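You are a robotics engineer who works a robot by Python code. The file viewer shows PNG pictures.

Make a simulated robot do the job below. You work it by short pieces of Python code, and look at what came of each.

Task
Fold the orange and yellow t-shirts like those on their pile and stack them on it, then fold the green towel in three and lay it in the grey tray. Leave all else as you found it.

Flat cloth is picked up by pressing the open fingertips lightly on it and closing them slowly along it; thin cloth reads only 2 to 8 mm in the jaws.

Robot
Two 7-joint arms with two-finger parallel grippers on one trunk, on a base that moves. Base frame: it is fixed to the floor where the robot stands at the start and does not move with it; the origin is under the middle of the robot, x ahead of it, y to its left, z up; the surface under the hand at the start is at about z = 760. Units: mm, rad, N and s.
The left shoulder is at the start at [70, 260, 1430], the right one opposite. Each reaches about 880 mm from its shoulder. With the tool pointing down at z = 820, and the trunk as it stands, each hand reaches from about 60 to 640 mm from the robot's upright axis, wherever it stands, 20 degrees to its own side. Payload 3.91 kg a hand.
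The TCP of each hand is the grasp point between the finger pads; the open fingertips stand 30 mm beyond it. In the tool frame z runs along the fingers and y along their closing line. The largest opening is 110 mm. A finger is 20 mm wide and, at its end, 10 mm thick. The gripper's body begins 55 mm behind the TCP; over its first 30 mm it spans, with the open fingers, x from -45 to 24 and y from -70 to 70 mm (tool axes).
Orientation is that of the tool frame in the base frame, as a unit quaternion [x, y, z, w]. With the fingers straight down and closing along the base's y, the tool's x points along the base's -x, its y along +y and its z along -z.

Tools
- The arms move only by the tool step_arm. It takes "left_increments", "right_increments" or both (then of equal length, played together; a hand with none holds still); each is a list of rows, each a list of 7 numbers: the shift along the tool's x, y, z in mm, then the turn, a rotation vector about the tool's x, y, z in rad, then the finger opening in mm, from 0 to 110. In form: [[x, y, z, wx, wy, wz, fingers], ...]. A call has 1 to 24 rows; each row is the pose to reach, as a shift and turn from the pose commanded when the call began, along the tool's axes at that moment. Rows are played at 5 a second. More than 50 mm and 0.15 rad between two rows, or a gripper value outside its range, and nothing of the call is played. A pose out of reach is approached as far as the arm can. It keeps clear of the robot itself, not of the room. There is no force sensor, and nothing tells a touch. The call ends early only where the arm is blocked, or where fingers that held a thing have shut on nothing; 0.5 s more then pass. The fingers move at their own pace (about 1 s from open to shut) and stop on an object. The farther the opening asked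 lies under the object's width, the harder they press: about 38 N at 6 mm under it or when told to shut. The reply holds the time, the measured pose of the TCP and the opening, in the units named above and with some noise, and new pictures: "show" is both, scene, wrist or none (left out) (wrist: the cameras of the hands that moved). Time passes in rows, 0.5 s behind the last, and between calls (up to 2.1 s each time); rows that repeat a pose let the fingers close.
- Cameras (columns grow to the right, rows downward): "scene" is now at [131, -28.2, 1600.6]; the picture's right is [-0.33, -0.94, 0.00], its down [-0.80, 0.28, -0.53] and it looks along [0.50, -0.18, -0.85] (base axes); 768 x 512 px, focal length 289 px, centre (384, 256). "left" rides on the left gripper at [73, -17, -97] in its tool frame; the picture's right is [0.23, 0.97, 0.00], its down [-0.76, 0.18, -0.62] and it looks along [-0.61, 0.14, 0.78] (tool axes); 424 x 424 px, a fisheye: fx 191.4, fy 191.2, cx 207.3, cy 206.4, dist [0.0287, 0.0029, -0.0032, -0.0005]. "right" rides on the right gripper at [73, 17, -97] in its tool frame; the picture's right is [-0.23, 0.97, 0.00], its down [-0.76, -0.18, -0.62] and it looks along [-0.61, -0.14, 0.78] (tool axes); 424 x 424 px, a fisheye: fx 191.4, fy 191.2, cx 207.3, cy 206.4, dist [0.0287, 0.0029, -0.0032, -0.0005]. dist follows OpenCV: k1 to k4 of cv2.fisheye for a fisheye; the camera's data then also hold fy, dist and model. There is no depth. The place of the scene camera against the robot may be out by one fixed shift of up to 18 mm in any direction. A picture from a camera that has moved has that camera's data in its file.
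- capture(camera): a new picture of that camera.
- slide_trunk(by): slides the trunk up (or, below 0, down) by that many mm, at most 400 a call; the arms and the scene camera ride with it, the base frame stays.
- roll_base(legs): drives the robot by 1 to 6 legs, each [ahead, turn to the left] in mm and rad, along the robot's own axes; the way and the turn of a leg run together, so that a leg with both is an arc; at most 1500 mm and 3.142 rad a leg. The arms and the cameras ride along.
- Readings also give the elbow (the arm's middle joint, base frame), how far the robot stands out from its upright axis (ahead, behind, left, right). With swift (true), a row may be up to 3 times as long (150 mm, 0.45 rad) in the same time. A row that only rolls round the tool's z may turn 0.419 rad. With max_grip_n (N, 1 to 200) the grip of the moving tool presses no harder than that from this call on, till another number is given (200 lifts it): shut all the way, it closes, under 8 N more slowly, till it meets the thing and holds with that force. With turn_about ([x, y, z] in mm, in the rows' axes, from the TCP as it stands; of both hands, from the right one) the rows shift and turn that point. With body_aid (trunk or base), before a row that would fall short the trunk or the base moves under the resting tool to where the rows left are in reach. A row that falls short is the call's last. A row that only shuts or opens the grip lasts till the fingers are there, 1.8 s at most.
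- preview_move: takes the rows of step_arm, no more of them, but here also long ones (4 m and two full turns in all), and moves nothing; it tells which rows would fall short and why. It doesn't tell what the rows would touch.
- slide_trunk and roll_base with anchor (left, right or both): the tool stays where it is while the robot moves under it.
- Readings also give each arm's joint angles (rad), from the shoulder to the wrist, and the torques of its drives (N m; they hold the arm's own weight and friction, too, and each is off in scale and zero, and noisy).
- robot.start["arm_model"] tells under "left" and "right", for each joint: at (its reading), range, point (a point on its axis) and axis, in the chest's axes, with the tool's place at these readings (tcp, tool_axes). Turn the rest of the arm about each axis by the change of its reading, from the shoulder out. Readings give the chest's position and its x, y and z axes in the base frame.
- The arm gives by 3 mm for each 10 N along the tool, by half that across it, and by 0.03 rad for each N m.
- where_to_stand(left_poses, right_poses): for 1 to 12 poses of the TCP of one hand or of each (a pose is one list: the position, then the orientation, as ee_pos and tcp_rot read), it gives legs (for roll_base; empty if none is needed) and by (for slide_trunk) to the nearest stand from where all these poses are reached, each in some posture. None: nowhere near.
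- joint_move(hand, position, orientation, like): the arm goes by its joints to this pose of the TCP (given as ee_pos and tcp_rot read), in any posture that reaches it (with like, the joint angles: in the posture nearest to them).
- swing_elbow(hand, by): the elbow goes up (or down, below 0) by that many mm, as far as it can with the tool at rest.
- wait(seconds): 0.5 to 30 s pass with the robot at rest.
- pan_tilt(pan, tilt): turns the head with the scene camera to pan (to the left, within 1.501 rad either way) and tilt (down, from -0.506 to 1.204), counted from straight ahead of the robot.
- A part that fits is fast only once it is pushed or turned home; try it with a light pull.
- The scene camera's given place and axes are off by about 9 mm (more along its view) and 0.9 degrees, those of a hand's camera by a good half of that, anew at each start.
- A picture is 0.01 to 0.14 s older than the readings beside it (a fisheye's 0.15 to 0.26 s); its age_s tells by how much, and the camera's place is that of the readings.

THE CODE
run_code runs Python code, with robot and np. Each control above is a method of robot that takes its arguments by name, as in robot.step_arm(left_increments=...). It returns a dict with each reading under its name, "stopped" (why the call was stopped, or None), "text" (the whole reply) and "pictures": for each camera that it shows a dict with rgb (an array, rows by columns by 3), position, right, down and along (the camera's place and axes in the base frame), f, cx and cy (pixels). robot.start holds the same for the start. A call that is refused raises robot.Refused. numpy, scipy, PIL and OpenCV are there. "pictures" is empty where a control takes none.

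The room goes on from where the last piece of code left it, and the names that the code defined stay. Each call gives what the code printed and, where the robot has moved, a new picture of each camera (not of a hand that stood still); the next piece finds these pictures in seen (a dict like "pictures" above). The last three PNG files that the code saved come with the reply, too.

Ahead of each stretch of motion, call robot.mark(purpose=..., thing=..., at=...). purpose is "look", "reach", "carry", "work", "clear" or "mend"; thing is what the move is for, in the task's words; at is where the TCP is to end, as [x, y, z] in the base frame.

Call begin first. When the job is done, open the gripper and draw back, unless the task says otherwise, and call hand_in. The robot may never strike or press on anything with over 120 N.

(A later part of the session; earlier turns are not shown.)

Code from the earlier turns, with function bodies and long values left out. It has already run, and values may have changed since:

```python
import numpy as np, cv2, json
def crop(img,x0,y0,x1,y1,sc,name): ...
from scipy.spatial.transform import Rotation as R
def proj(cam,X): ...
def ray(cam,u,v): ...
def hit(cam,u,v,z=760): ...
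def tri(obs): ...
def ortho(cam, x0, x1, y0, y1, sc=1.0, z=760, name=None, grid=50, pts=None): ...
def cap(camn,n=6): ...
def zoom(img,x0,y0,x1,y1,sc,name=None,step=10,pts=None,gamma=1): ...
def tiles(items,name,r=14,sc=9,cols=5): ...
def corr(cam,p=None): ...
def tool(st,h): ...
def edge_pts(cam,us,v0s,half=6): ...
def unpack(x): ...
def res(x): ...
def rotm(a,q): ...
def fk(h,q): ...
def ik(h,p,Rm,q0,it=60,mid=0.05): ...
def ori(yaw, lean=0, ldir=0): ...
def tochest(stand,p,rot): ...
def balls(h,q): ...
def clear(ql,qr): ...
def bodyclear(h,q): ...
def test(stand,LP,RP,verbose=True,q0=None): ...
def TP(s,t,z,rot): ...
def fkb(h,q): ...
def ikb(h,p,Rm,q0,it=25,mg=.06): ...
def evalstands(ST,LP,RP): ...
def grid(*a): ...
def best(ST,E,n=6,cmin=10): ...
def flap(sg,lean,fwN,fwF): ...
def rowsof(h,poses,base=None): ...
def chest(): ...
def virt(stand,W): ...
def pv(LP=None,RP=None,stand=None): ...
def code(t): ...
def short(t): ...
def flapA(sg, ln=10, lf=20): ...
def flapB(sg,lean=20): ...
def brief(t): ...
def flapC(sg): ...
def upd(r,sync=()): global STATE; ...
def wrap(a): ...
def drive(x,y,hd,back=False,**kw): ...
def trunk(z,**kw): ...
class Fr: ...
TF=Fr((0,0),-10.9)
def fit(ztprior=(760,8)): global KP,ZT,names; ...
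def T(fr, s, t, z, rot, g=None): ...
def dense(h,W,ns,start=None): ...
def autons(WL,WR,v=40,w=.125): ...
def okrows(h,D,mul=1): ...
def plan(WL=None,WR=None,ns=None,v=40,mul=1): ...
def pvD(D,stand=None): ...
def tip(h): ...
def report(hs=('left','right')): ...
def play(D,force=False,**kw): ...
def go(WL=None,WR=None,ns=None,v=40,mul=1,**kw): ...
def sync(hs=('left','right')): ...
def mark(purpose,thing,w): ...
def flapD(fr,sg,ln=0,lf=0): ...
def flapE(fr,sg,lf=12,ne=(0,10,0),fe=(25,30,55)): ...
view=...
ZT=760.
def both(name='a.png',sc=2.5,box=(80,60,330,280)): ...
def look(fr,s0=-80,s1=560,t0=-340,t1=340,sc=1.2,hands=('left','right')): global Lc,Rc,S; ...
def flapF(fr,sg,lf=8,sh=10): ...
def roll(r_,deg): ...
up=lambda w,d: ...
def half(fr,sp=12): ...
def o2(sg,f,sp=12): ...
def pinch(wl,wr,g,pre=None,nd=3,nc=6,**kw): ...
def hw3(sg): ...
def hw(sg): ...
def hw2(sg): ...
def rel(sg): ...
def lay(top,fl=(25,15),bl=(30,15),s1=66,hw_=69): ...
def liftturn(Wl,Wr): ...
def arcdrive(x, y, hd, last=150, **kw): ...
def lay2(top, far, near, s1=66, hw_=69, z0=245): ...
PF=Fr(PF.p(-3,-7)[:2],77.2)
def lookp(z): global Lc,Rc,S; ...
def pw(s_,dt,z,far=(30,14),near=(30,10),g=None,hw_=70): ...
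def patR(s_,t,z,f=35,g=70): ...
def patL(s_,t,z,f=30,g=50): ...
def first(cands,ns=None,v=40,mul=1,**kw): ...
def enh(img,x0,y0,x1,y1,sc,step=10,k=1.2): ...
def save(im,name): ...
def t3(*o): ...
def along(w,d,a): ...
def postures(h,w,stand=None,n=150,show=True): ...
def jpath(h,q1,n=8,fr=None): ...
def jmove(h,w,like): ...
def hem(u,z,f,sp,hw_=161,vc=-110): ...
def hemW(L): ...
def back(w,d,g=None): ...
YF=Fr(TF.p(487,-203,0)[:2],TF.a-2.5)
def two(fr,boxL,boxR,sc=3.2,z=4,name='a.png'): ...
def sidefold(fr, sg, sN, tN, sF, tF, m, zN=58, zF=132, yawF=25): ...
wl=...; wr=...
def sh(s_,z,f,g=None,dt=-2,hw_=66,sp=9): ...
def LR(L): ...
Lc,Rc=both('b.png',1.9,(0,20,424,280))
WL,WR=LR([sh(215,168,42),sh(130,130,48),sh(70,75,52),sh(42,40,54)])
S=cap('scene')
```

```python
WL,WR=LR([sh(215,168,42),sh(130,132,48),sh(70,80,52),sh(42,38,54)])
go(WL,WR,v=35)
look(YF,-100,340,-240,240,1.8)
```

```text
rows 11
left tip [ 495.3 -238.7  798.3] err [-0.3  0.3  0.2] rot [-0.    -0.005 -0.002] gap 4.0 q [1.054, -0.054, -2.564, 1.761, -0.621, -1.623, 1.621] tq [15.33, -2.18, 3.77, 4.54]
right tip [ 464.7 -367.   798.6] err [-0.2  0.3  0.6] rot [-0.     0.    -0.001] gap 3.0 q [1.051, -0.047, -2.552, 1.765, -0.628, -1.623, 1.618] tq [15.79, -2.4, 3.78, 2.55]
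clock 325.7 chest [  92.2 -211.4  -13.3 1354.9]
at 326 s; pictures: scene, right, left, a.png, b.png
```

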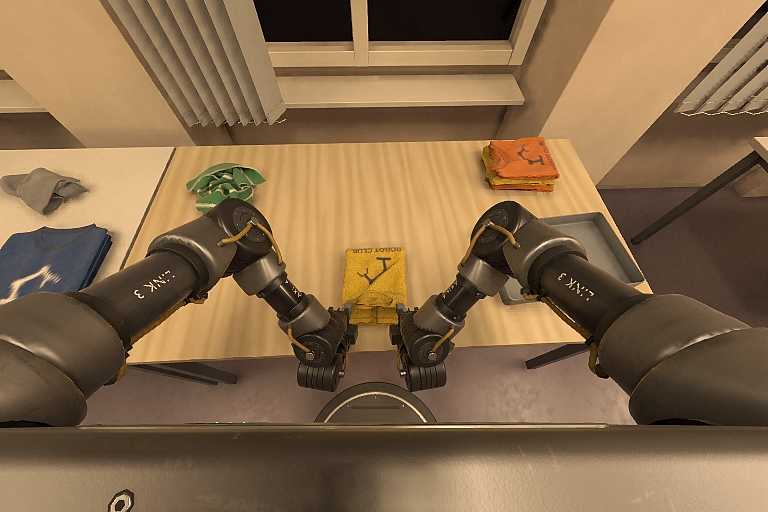

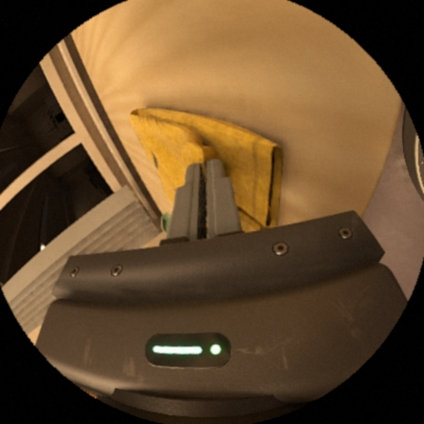

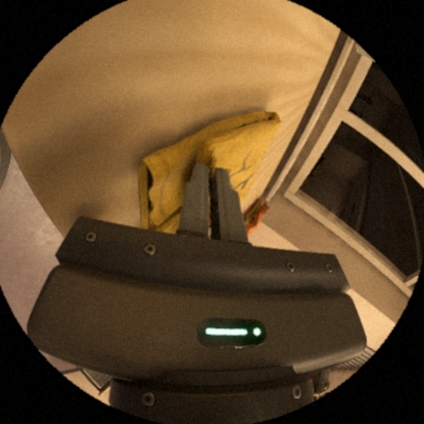

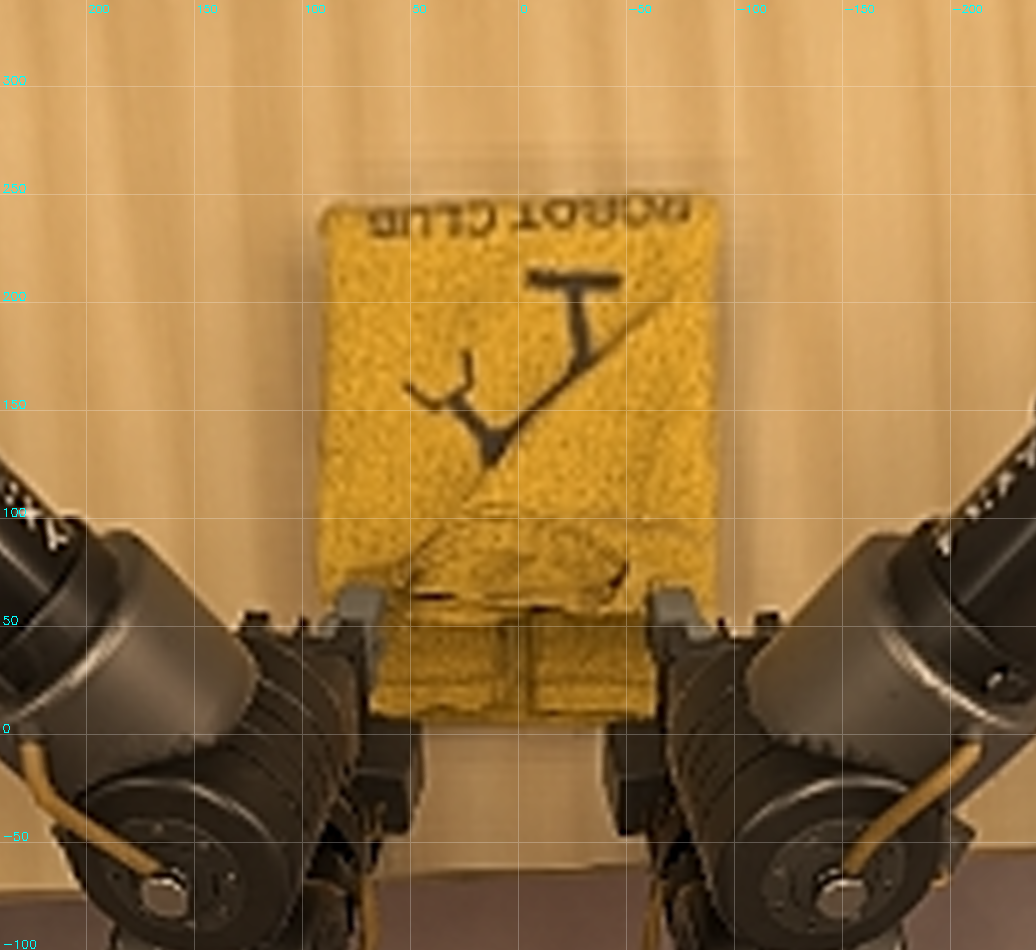

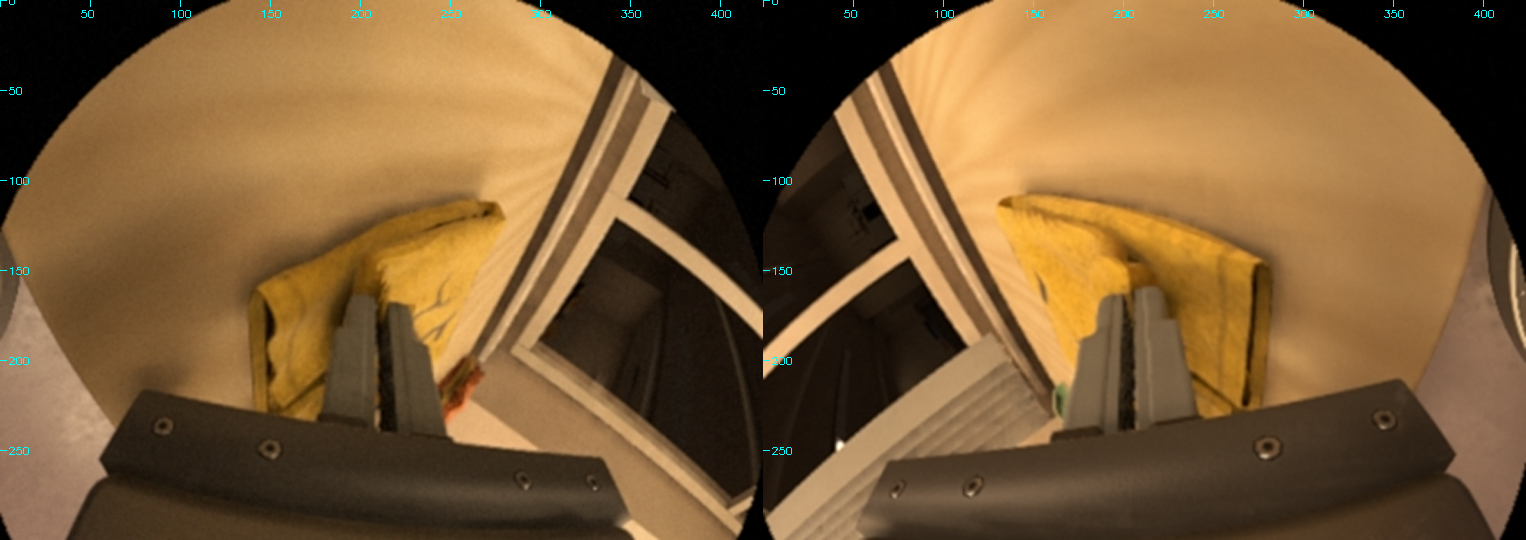

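```python
WL,WR=LR([sh(29,33,54,0,hw_=67),sh(28,33,54,20,hw_=67),sh(-8,34,52,20,hw_=69),sh(-14,70,45,24,hw_=85)])
D=plan(WL,WR,ns=[2,2,3,2]);t=pvD(D);print(t)
if 'every row' in t:
    mark('clear','yellow t-shirt',WL[-1]);play(D)
    look(YF,-100,340,-240,240,1.8)
```

```text
every row is in reach
rows 9
left tip [ 445.1 -207.1  829.9] err [-0.3  0.4 -0.2] rot [ 0.    -0.002 -0.002] gap 24.2 q [0.979, 0.175, -2.306, 2.035, -0.724, -1.686, 1.438] tq [13.45, -0.87, 4.43, 4.78]
right tip [ 405.8 -372.7  830. ] err [-0.4  0.2 -0.2] rot [-0.003 -0.005 -0.   ] gap 24.1 q [0.976, 0.176, -2.304, 2.033, -0.71, -1.693, 1.424] tq [14.4, -1.07, 3.93, 3.87]
clock 333.2 chest [  92.4 -211.2  -13.3 1354.6]
at 333 s; pictures: scene, right, left, a.png, b.png
```

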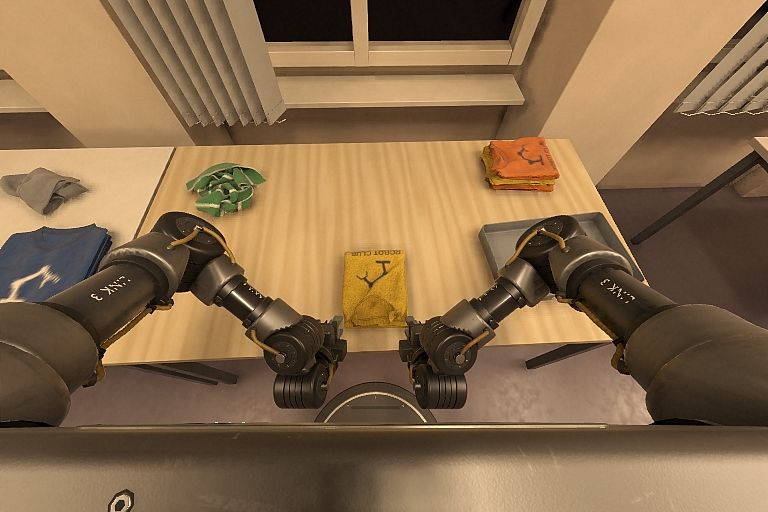

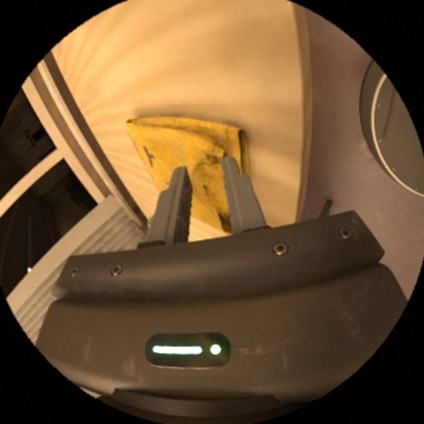

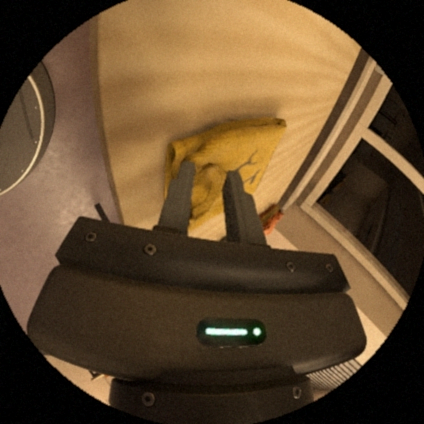

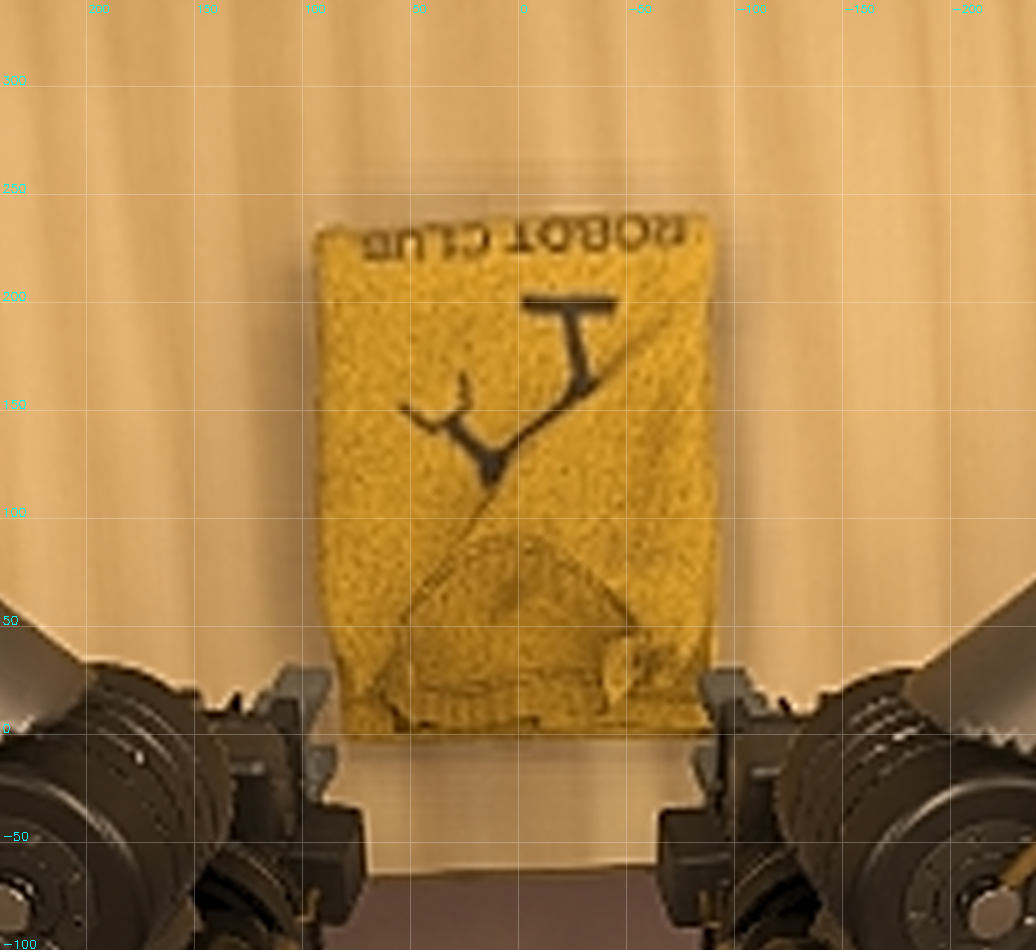

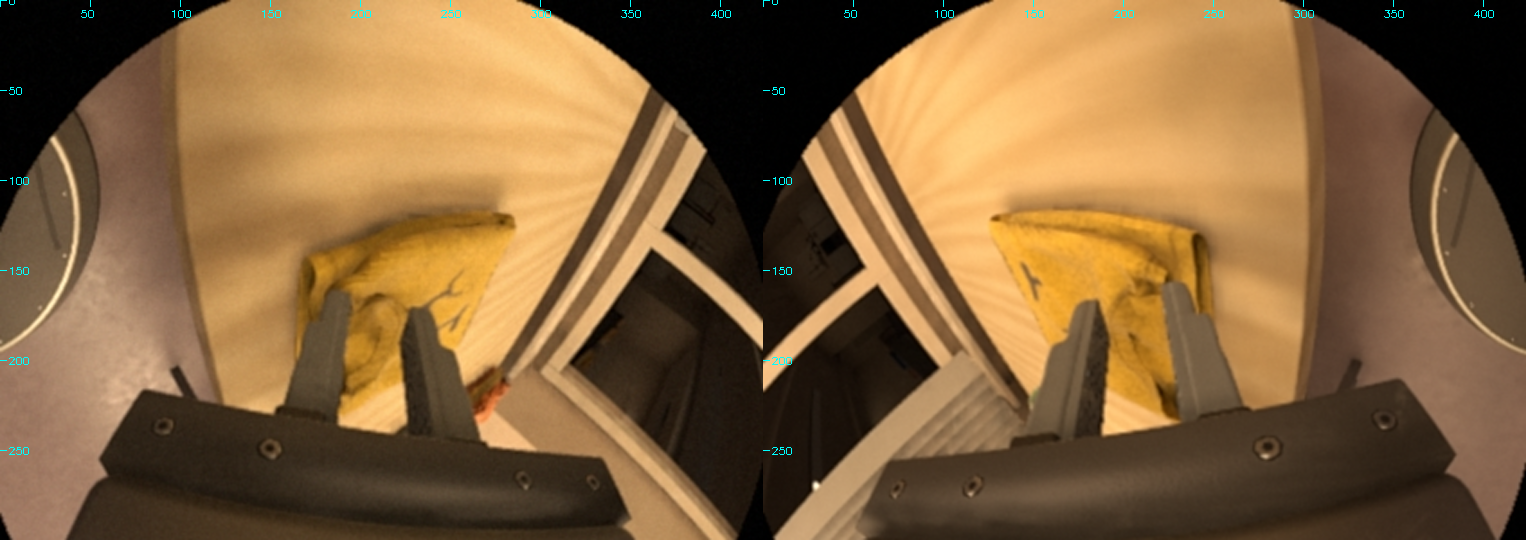

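```python
def flat(d,pitch,side=1):
    # fingers pointing along heading d (deg), pitched down, closing up/down; camera to the left (side=1) or right
    return R.from_euler('z',d,degrees=True)*o2(side,90-pitch,0)
def ok(t): return 'OK' if 'every row' in t else brief(t)
print(YF.inv(TF.p(424.5,-203,0)),TF.inv(PF.p(0,0,0)),PF.a-TF.a)
QF=Fr(PF.p(115,0,0)[:2],PF.a-180)   # package frame on the pile
for d in (-15,0,15):
  for pitch in (15,30):
    wl=T(YF,-67,0,14,flat(d,pitch));
    print('d',d,'pitch',pitch,'pick',len(postures('left',wl,show=False)),ok(pv([T(YF,-75,60,70,flat(d-10,40)),wl])['text']))
    for v_,hd,z in ((-570,-15,1320),(-600,-15,1300)):
        st=np.array([*TF.p(398,v_,0)[:2],TF.a+hd,z])
        print('     pile',v_,len(postures('left',T(QF,33,0,100,flat(d,pitch)),st,show=False)),len(postures('right',T(QF,215,0,85,o2(-1,0,18)),st,show=False)))
```

```text
[-62.44051385  -2.72621171   0.        ] [1046.59070715 -737.85019935    0.        ] 88.10000000000001
d -15 pitch 15 pick 3 left row 2 (row 2: joint 3, 6 at its end (1 is at the shoulder); short by 39.0 mm and 0.209 rad
     pile -570 0 6
     pile -600 0 5
d -15 pitch 30 pick 3 OK
     pile -570 2 5
     pile -600 5 5
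d 0 pitch 15 pick 1 left row 2 (row 2: joint 3, 6 at its end (1 is at the shoulder); short by 54.0 mm and 0.279 rad
     pile -570 4 5
     pile -600 6 5
d 0 pitch 30 pick 2 OK
     pile -570 4 5
     pile -600 7 5
d 15 pitch 15 pick 0 left row 1, 2 (row 1: joint 6 at its end (1 is at the shoulder); short by 6.0 mm and 0.017 rad
     pile -570 7 6
     pile -600 5 5
d 15 pitch 30 pick 0 left row 1, 2 (row 1: joint 6 at its end (1 is at the shoulder); short by 6.0 mm and 0.017 rad
     pile -570 4 5
     pile -600 5 5
at 333 s; pictures: scene
```

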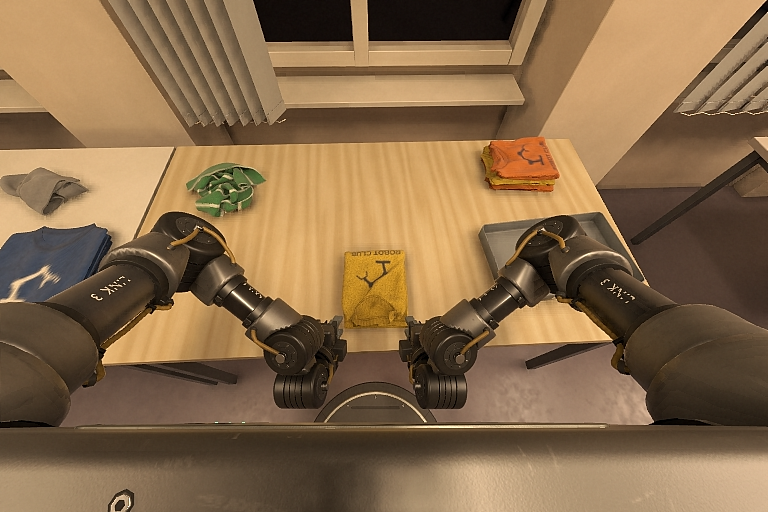

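```python
wLf=T(YF,-68,0,9,flat(-5,30))
oR=o2(-1,-7,10)
wRp=T(YF,210,0,6.5,oR)
C=[]
for mid in (T(YF,90,-60,80,o2(-1,22,12),44),T(YF,110,-80,70,o2(-1,25,14),44)):
    C.append(([T(YF,-70,50,60,flat(-10,38),60),(*back(wLf,6),72)],[mid,(*up(wRp,40),44)]))
mark('reach','yellow t-shirt',wRp)
if first(C):
    look(YF,-100,340,-240,240,1.8)
    print(ok(pv(None,[wRp,T(YF,195,0,6.5,oR),T(YF,95,0,8,oR)])['text']))
```

```text
candidate 0
rows 7
left tip [ 368.7 -273.9  771.3] err [ 0.   0.1 -0.7] rot [ 0.003 -0.001 -0.003] gap 72.2 q [0.654, -0.14, -2.395, 1.534, -0.674, -1.936, 1.408] tq [8.39, -6.11, 3.8, 5.55]
right tip [ 644.  -340.   807.2] err [-0.1 -0.   0.7] rot [0.003 0.001 0.002] gap 44.2 q [1.22, -0.25, -2.267, 0.489, -0.871, 0.524, 1.009] tq [22.94, -3.05, 2.84, -3.02]
clock 335.5 chest [  92.4 -211.5  -13.3 1355. ]
right row 1 (row 1: joint 3 at its end (1 is at the shoulder); short by 7.0 mm and 0.0 rad
at 336 s; pictures: scene, right, left, a.png, b.png
```

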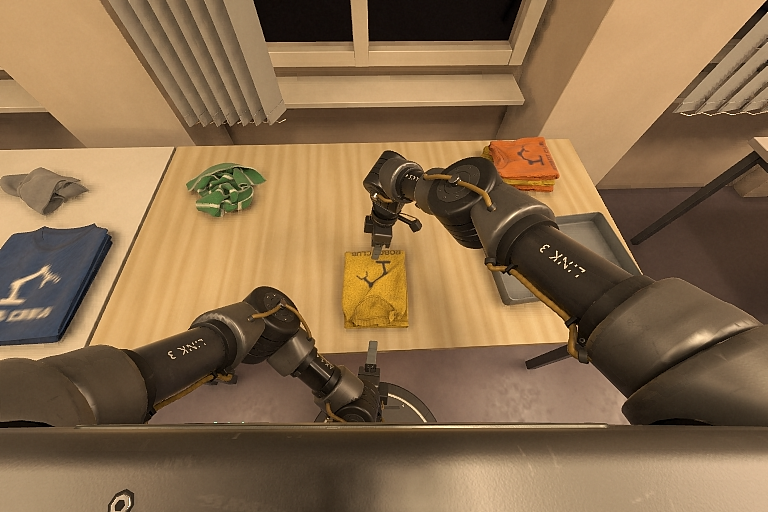

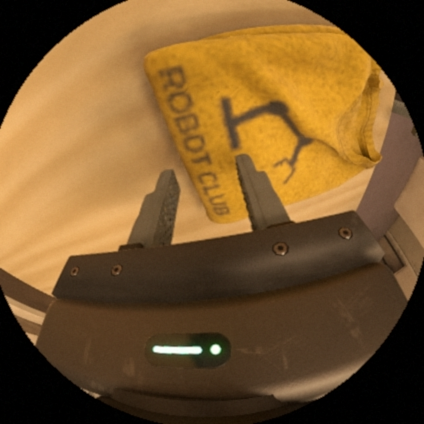

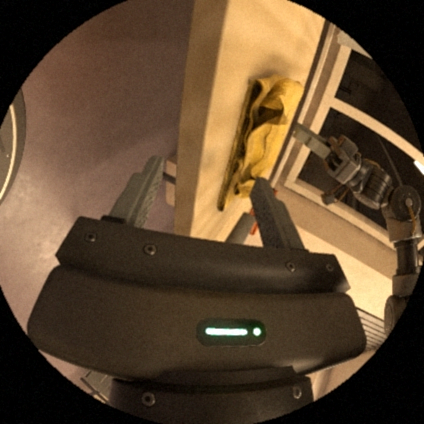

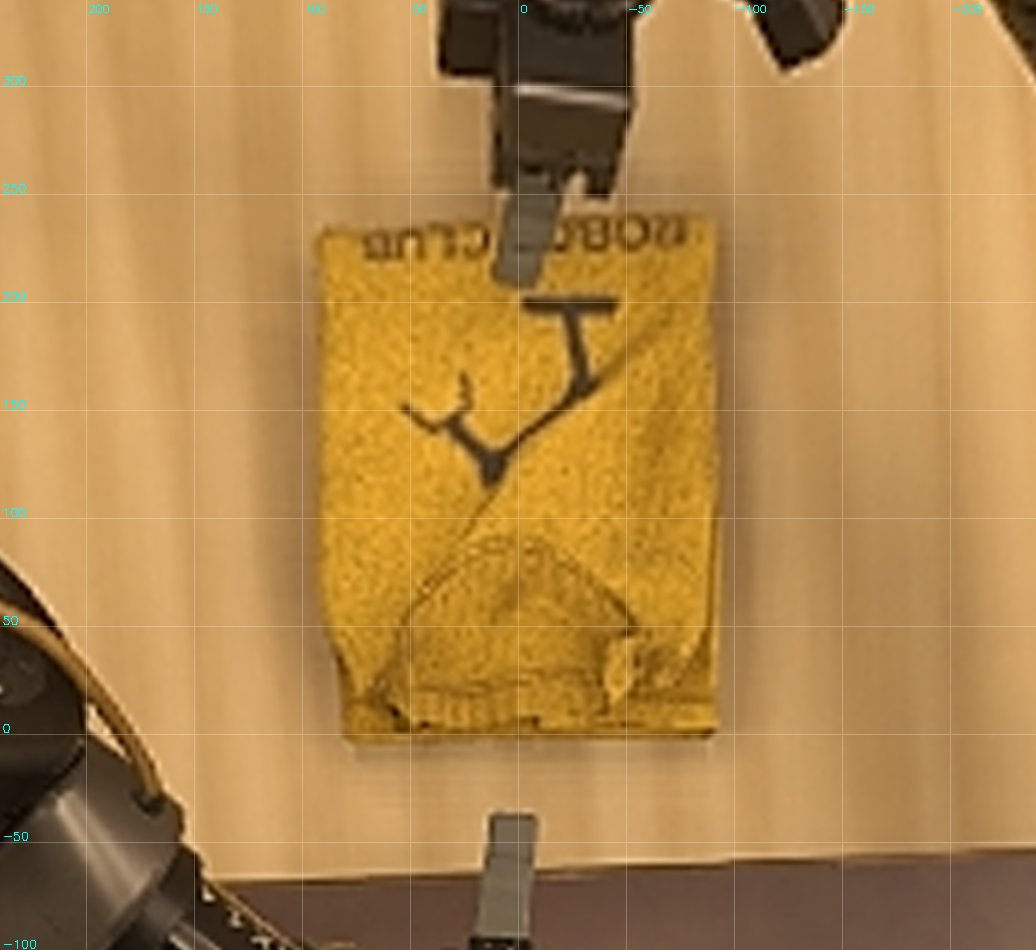

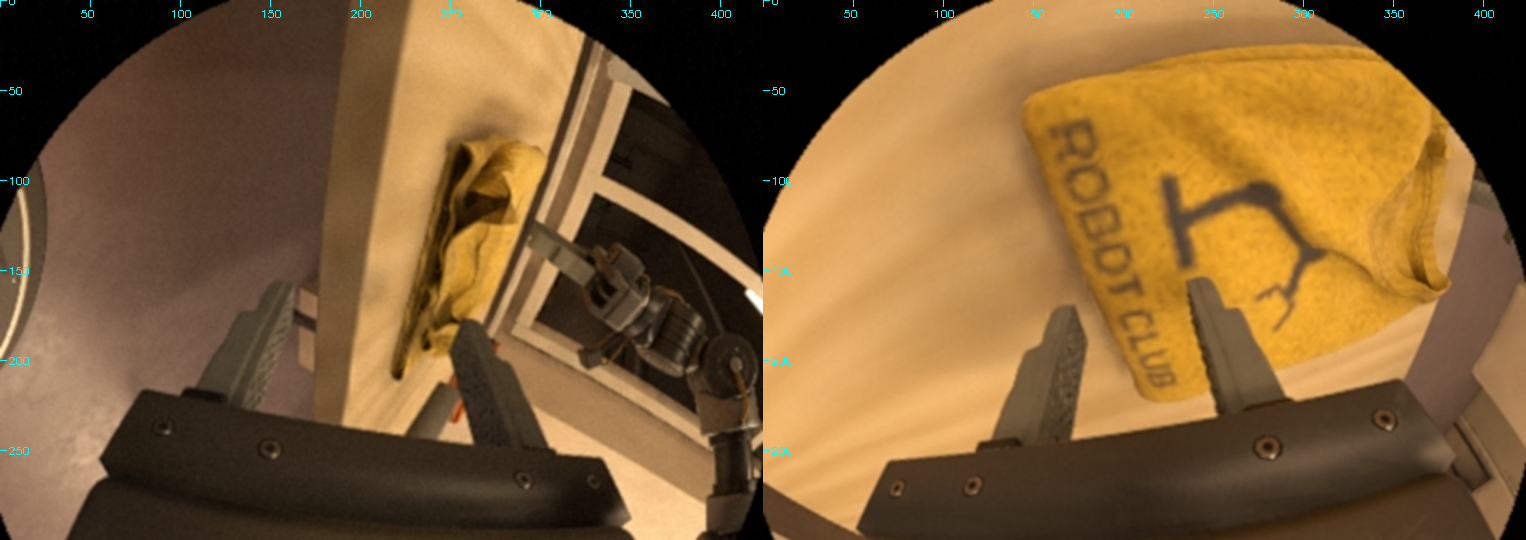

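```python
view(YF,Rc,100,300,-120,120,3,'a.png',z=ZT+12,grid=20)
for f,sp in ((-7,15),(-5,14),(-4,12),(-2,15),(0,15)):
    oR=o2(-1,f,sp);zc=5+24*np.sin(np.radians(-f))*.5
    print(f,sp,ok(pvD(plan(None,[T(YF,208,0,zc,oR),T(YF,195,0,zc,oR),T(YF,95,0,zc+2,oR)]))))
```

```text
-7 15 OK
-5 14 OK
-4 12 OK
-2 15 OK
0 15 OK
at 336 s; pictures: scene, a.png
```

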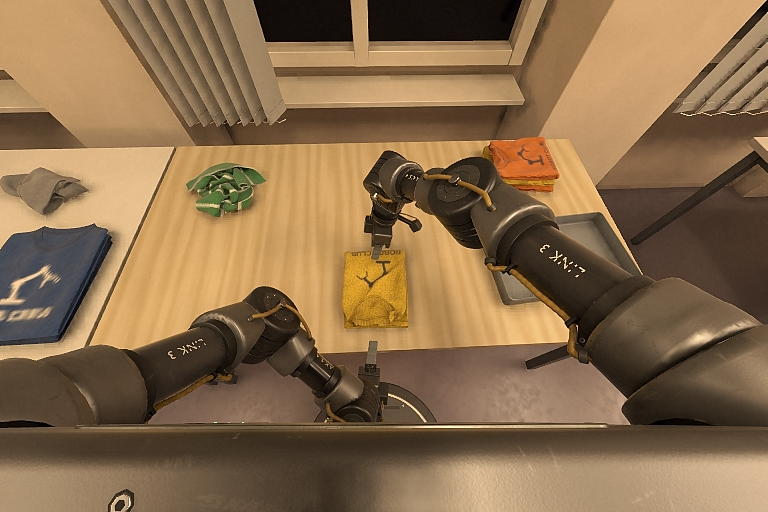

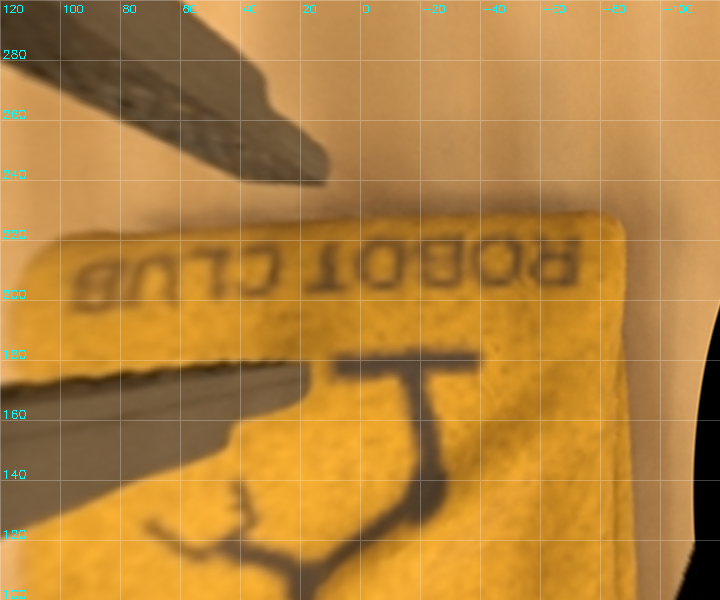

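```python
oR=o2(-1,-7,15)
W=[T(YF,209,0,24,oR,46),T(YF,209,0,6,oR,46),T(YF,196,0,5,oR,18),T(YF,194,0,5,oR,0),T(YF,194,0,5,oR,0)]
go(None,W,ns=[1,2,5,2,1])
look(YF,-100,340,-240,240,1.8)
```

```text
rows 11
right tip [ 630.5 -336.3  768.9] err [ 1.9 -0.   3.8] rot [ 0.006 -0.002  0.002] gap 8.5 q [1.152, -0.192, -2.274, 0.527, -0.712, 0.508, 1.045] tq [17.05, -2.28, 1.62, -0.79]
clock 342.6 chest [  91.7 -211.   -13.3 1354.8]
at 343 s; pictures: scene, right, a.png, b.png
```

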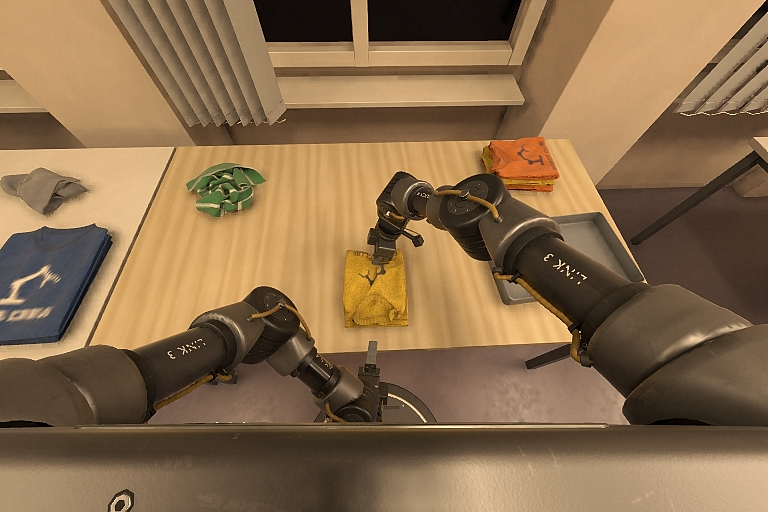

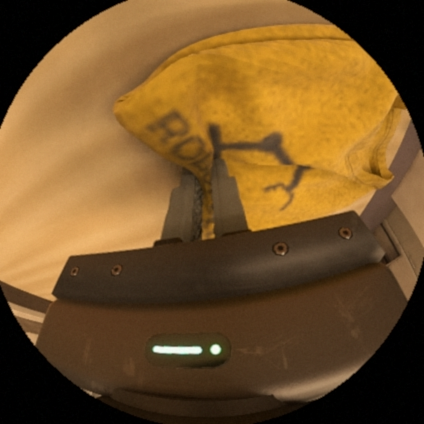

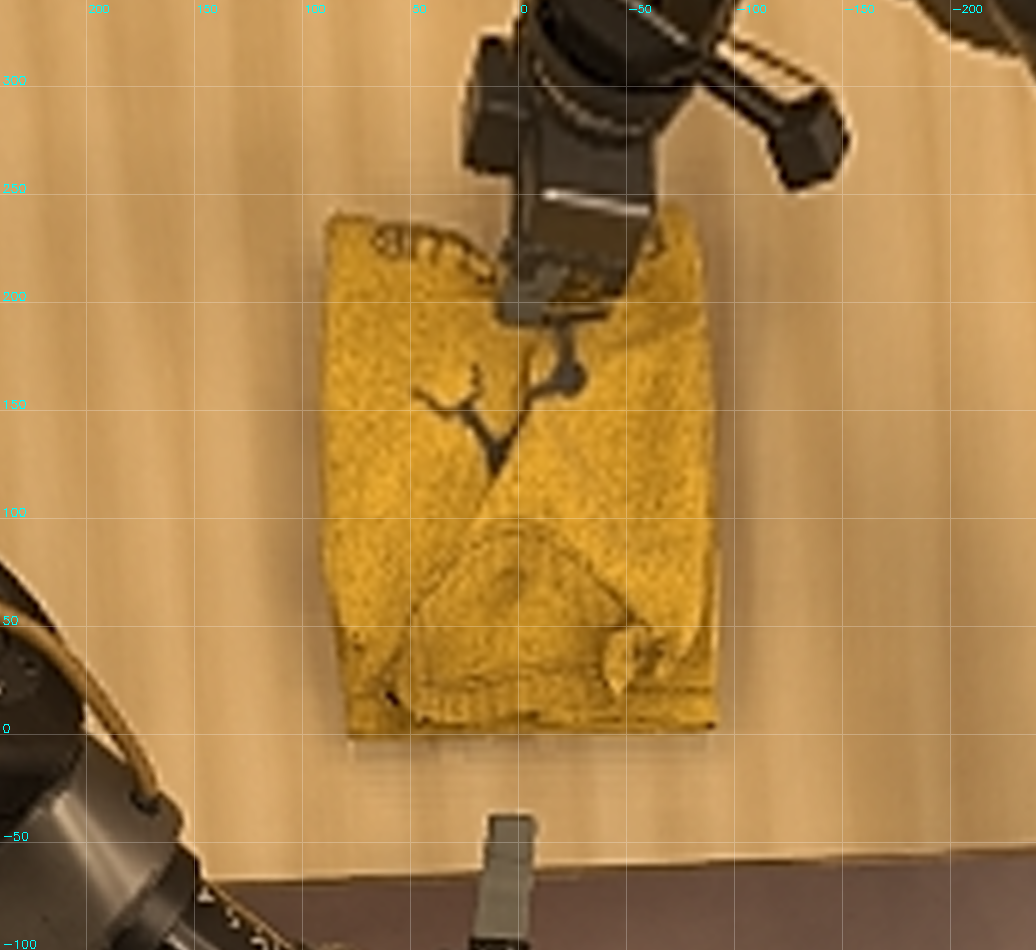

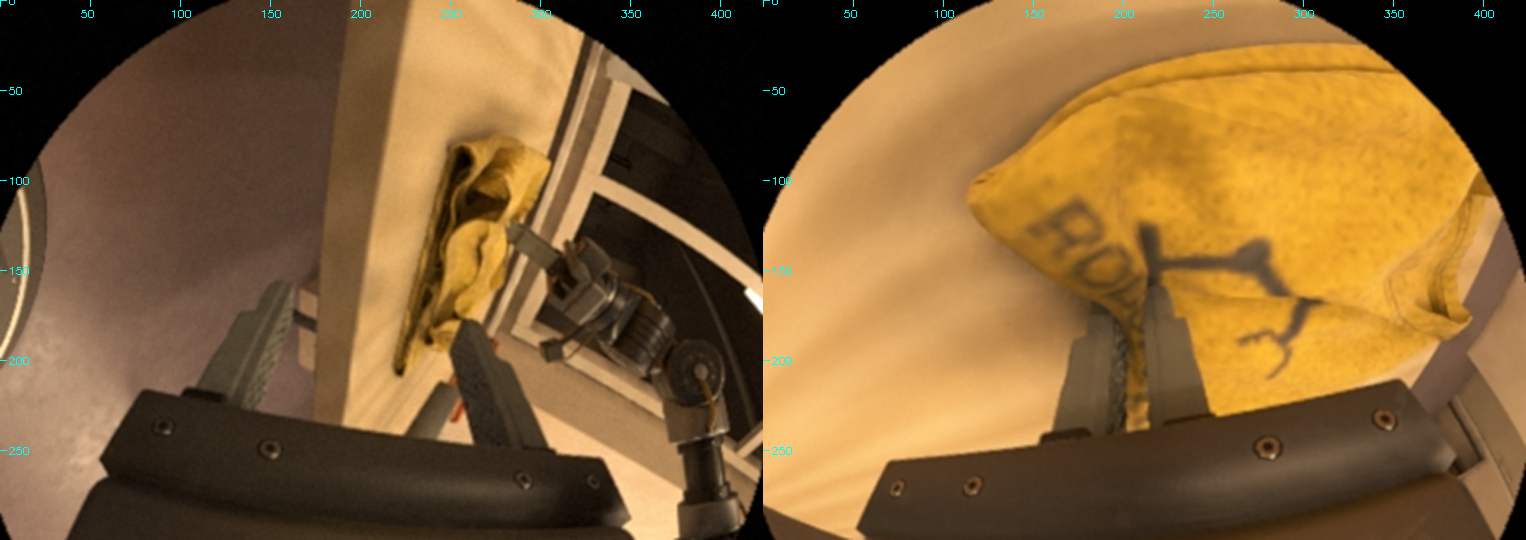

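```python
oR2=o2(-1,-3,15)
mark('carry','yellow t-shirt',T(YF,90,0,10,oR2))
go([(*back(wLf,5),82),(*back(wLf,3),82)],[T(YF,184,0,10,oR),T(YF,90,0,10,oR2)],ns=[2,4])
look(YF,-160,280,-240,240,1.8)
```

```text
rows 6
left tip [ 370.8 -274.   770.3] err [-0.4  0.8 -0.2] rot [ 0.003 -0.001 -0.003] gap 82.2 q [0.658, -0.14, -2.396, 1.531, -0.674, -1.929, 1.41] tq [8.76, -5.98, 4.06, 6.01]
right tip [ 527.3 -312.5  771.7] err [-0.3 -0.3  1.7] rot [ 0.003 -0.004 -0.002] gap 8.2 q [1.171, 0.075, -2.075, 1.306, -0.721, -0.12, 1.222] tq [18.81, -1.25, 5.22, 0.62]
clock 344.3 chest [  92.  -211.3  -13.3 1354.8]
at 345 s; pictures: scene, right, left, a.png, b.png
```

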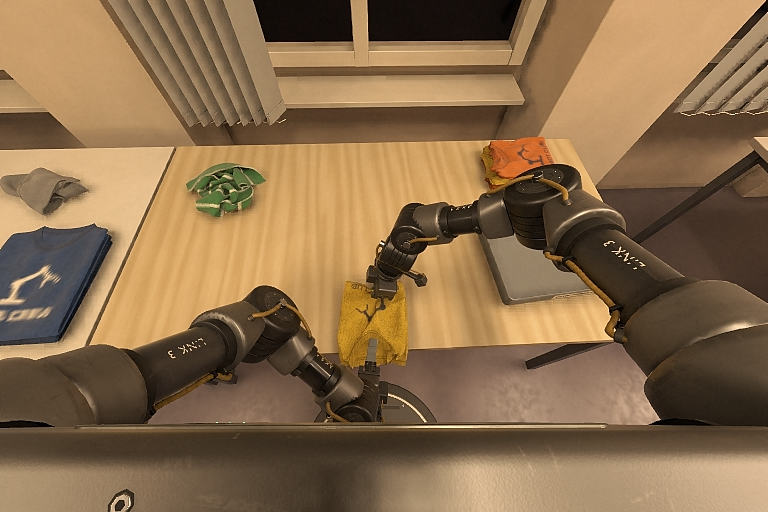

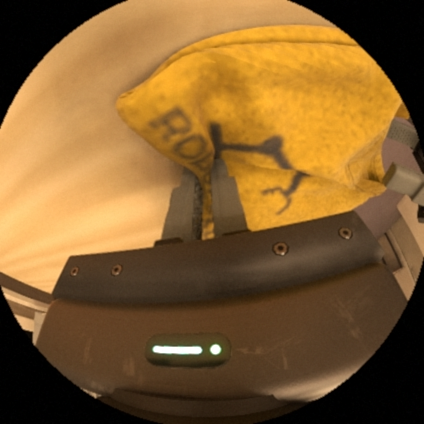

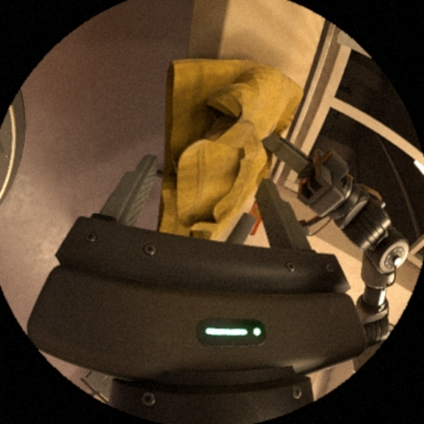

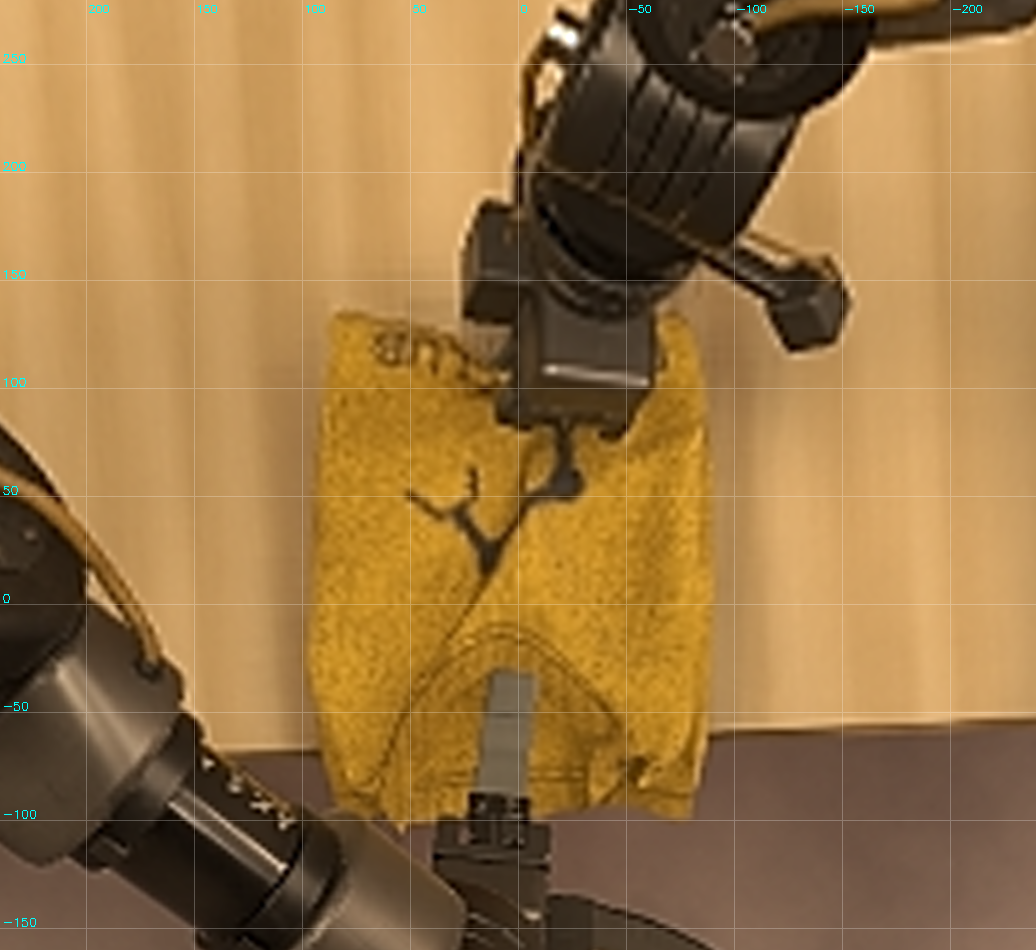

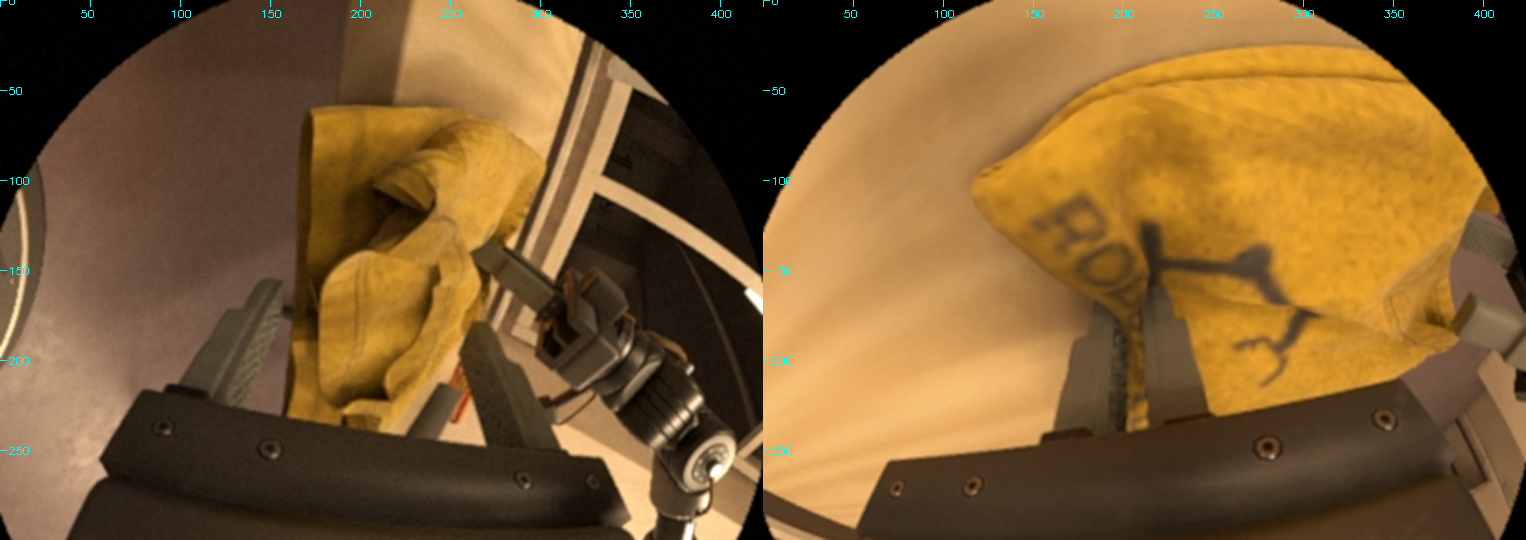

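```python
save(enh(Lc['rgb'],110,40,310,250,4.5),'a.png')
for px in ((172,60),(166,120),(163,180),(160,228)):
    d=ray(corr(Lc),*px);o=corr(Lc)['position'];oo=YF.inv(o);dd=YF.R.inv().apply(d)
    print(px,[ (round(s_),(oo+dd*(s_-oo[0])/dd[0]-[0,0,ZT]).round().tolist()) for s_ in (-100,-90)])
```

```text
(172, 60) [(-100, [-100.0, 80.0, -11.0]), (-90, [-90.0, 80.0, -20.0])]
(166, 120) [(-100, [-100.0, 45.0, -11.0]), (-90, [-90.0, 41.0, -20.0])]
(163, 180) [(-100, [-100.0, 2.0, -11.0]), (-90, [-90.0, -8.0, -19.0])]
(160, 228) [(-100, [-100.0, -53.0, -14.0]), (-90, [-90.0, -69.0, -22.0])]
at 345 s; pictures: a.png
```

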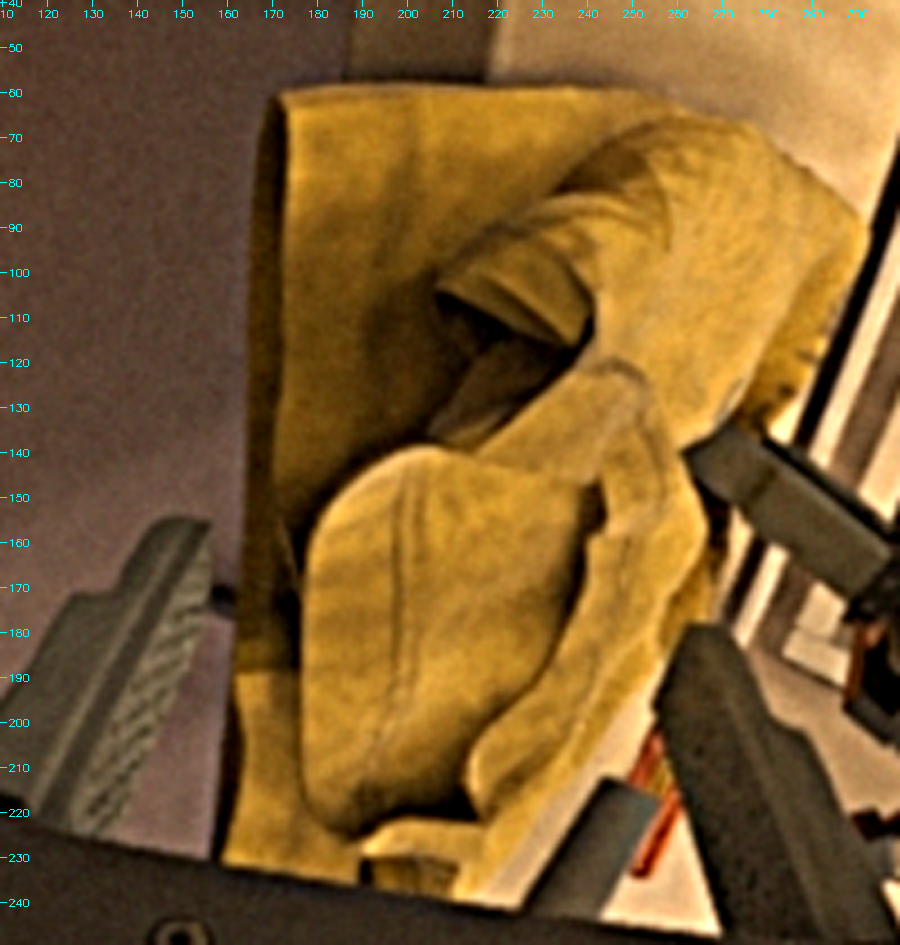

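```python
oL=flat(-5,30)
go([T(YF,-59,1,9,oL,70),T(YF,-66,1,9,oL,24),T(YF,-67,1,9,oL,0),T(YF,-67,1,9,oL,0)],None,ns=[2,4,2,1])
look(YF,-160,280,-240,240,1.8)
```

```text
rows 9
left tip [ 374.8 -274.   768.7] err [-0.   1.  -0.3] rot [ 0.004 -0.001 -0.005] gap 4.7 q [0.665, -0.141, -2.403, 1.525, -0.672, -1.918, 1.415] tq [9.03, -6.32, 4.23, 5.27]
clock 352.6 chest [  92.3 -211.2  -13.3 1354.8]
at 353 s; pictures: scene, left, a.png, b.png
```

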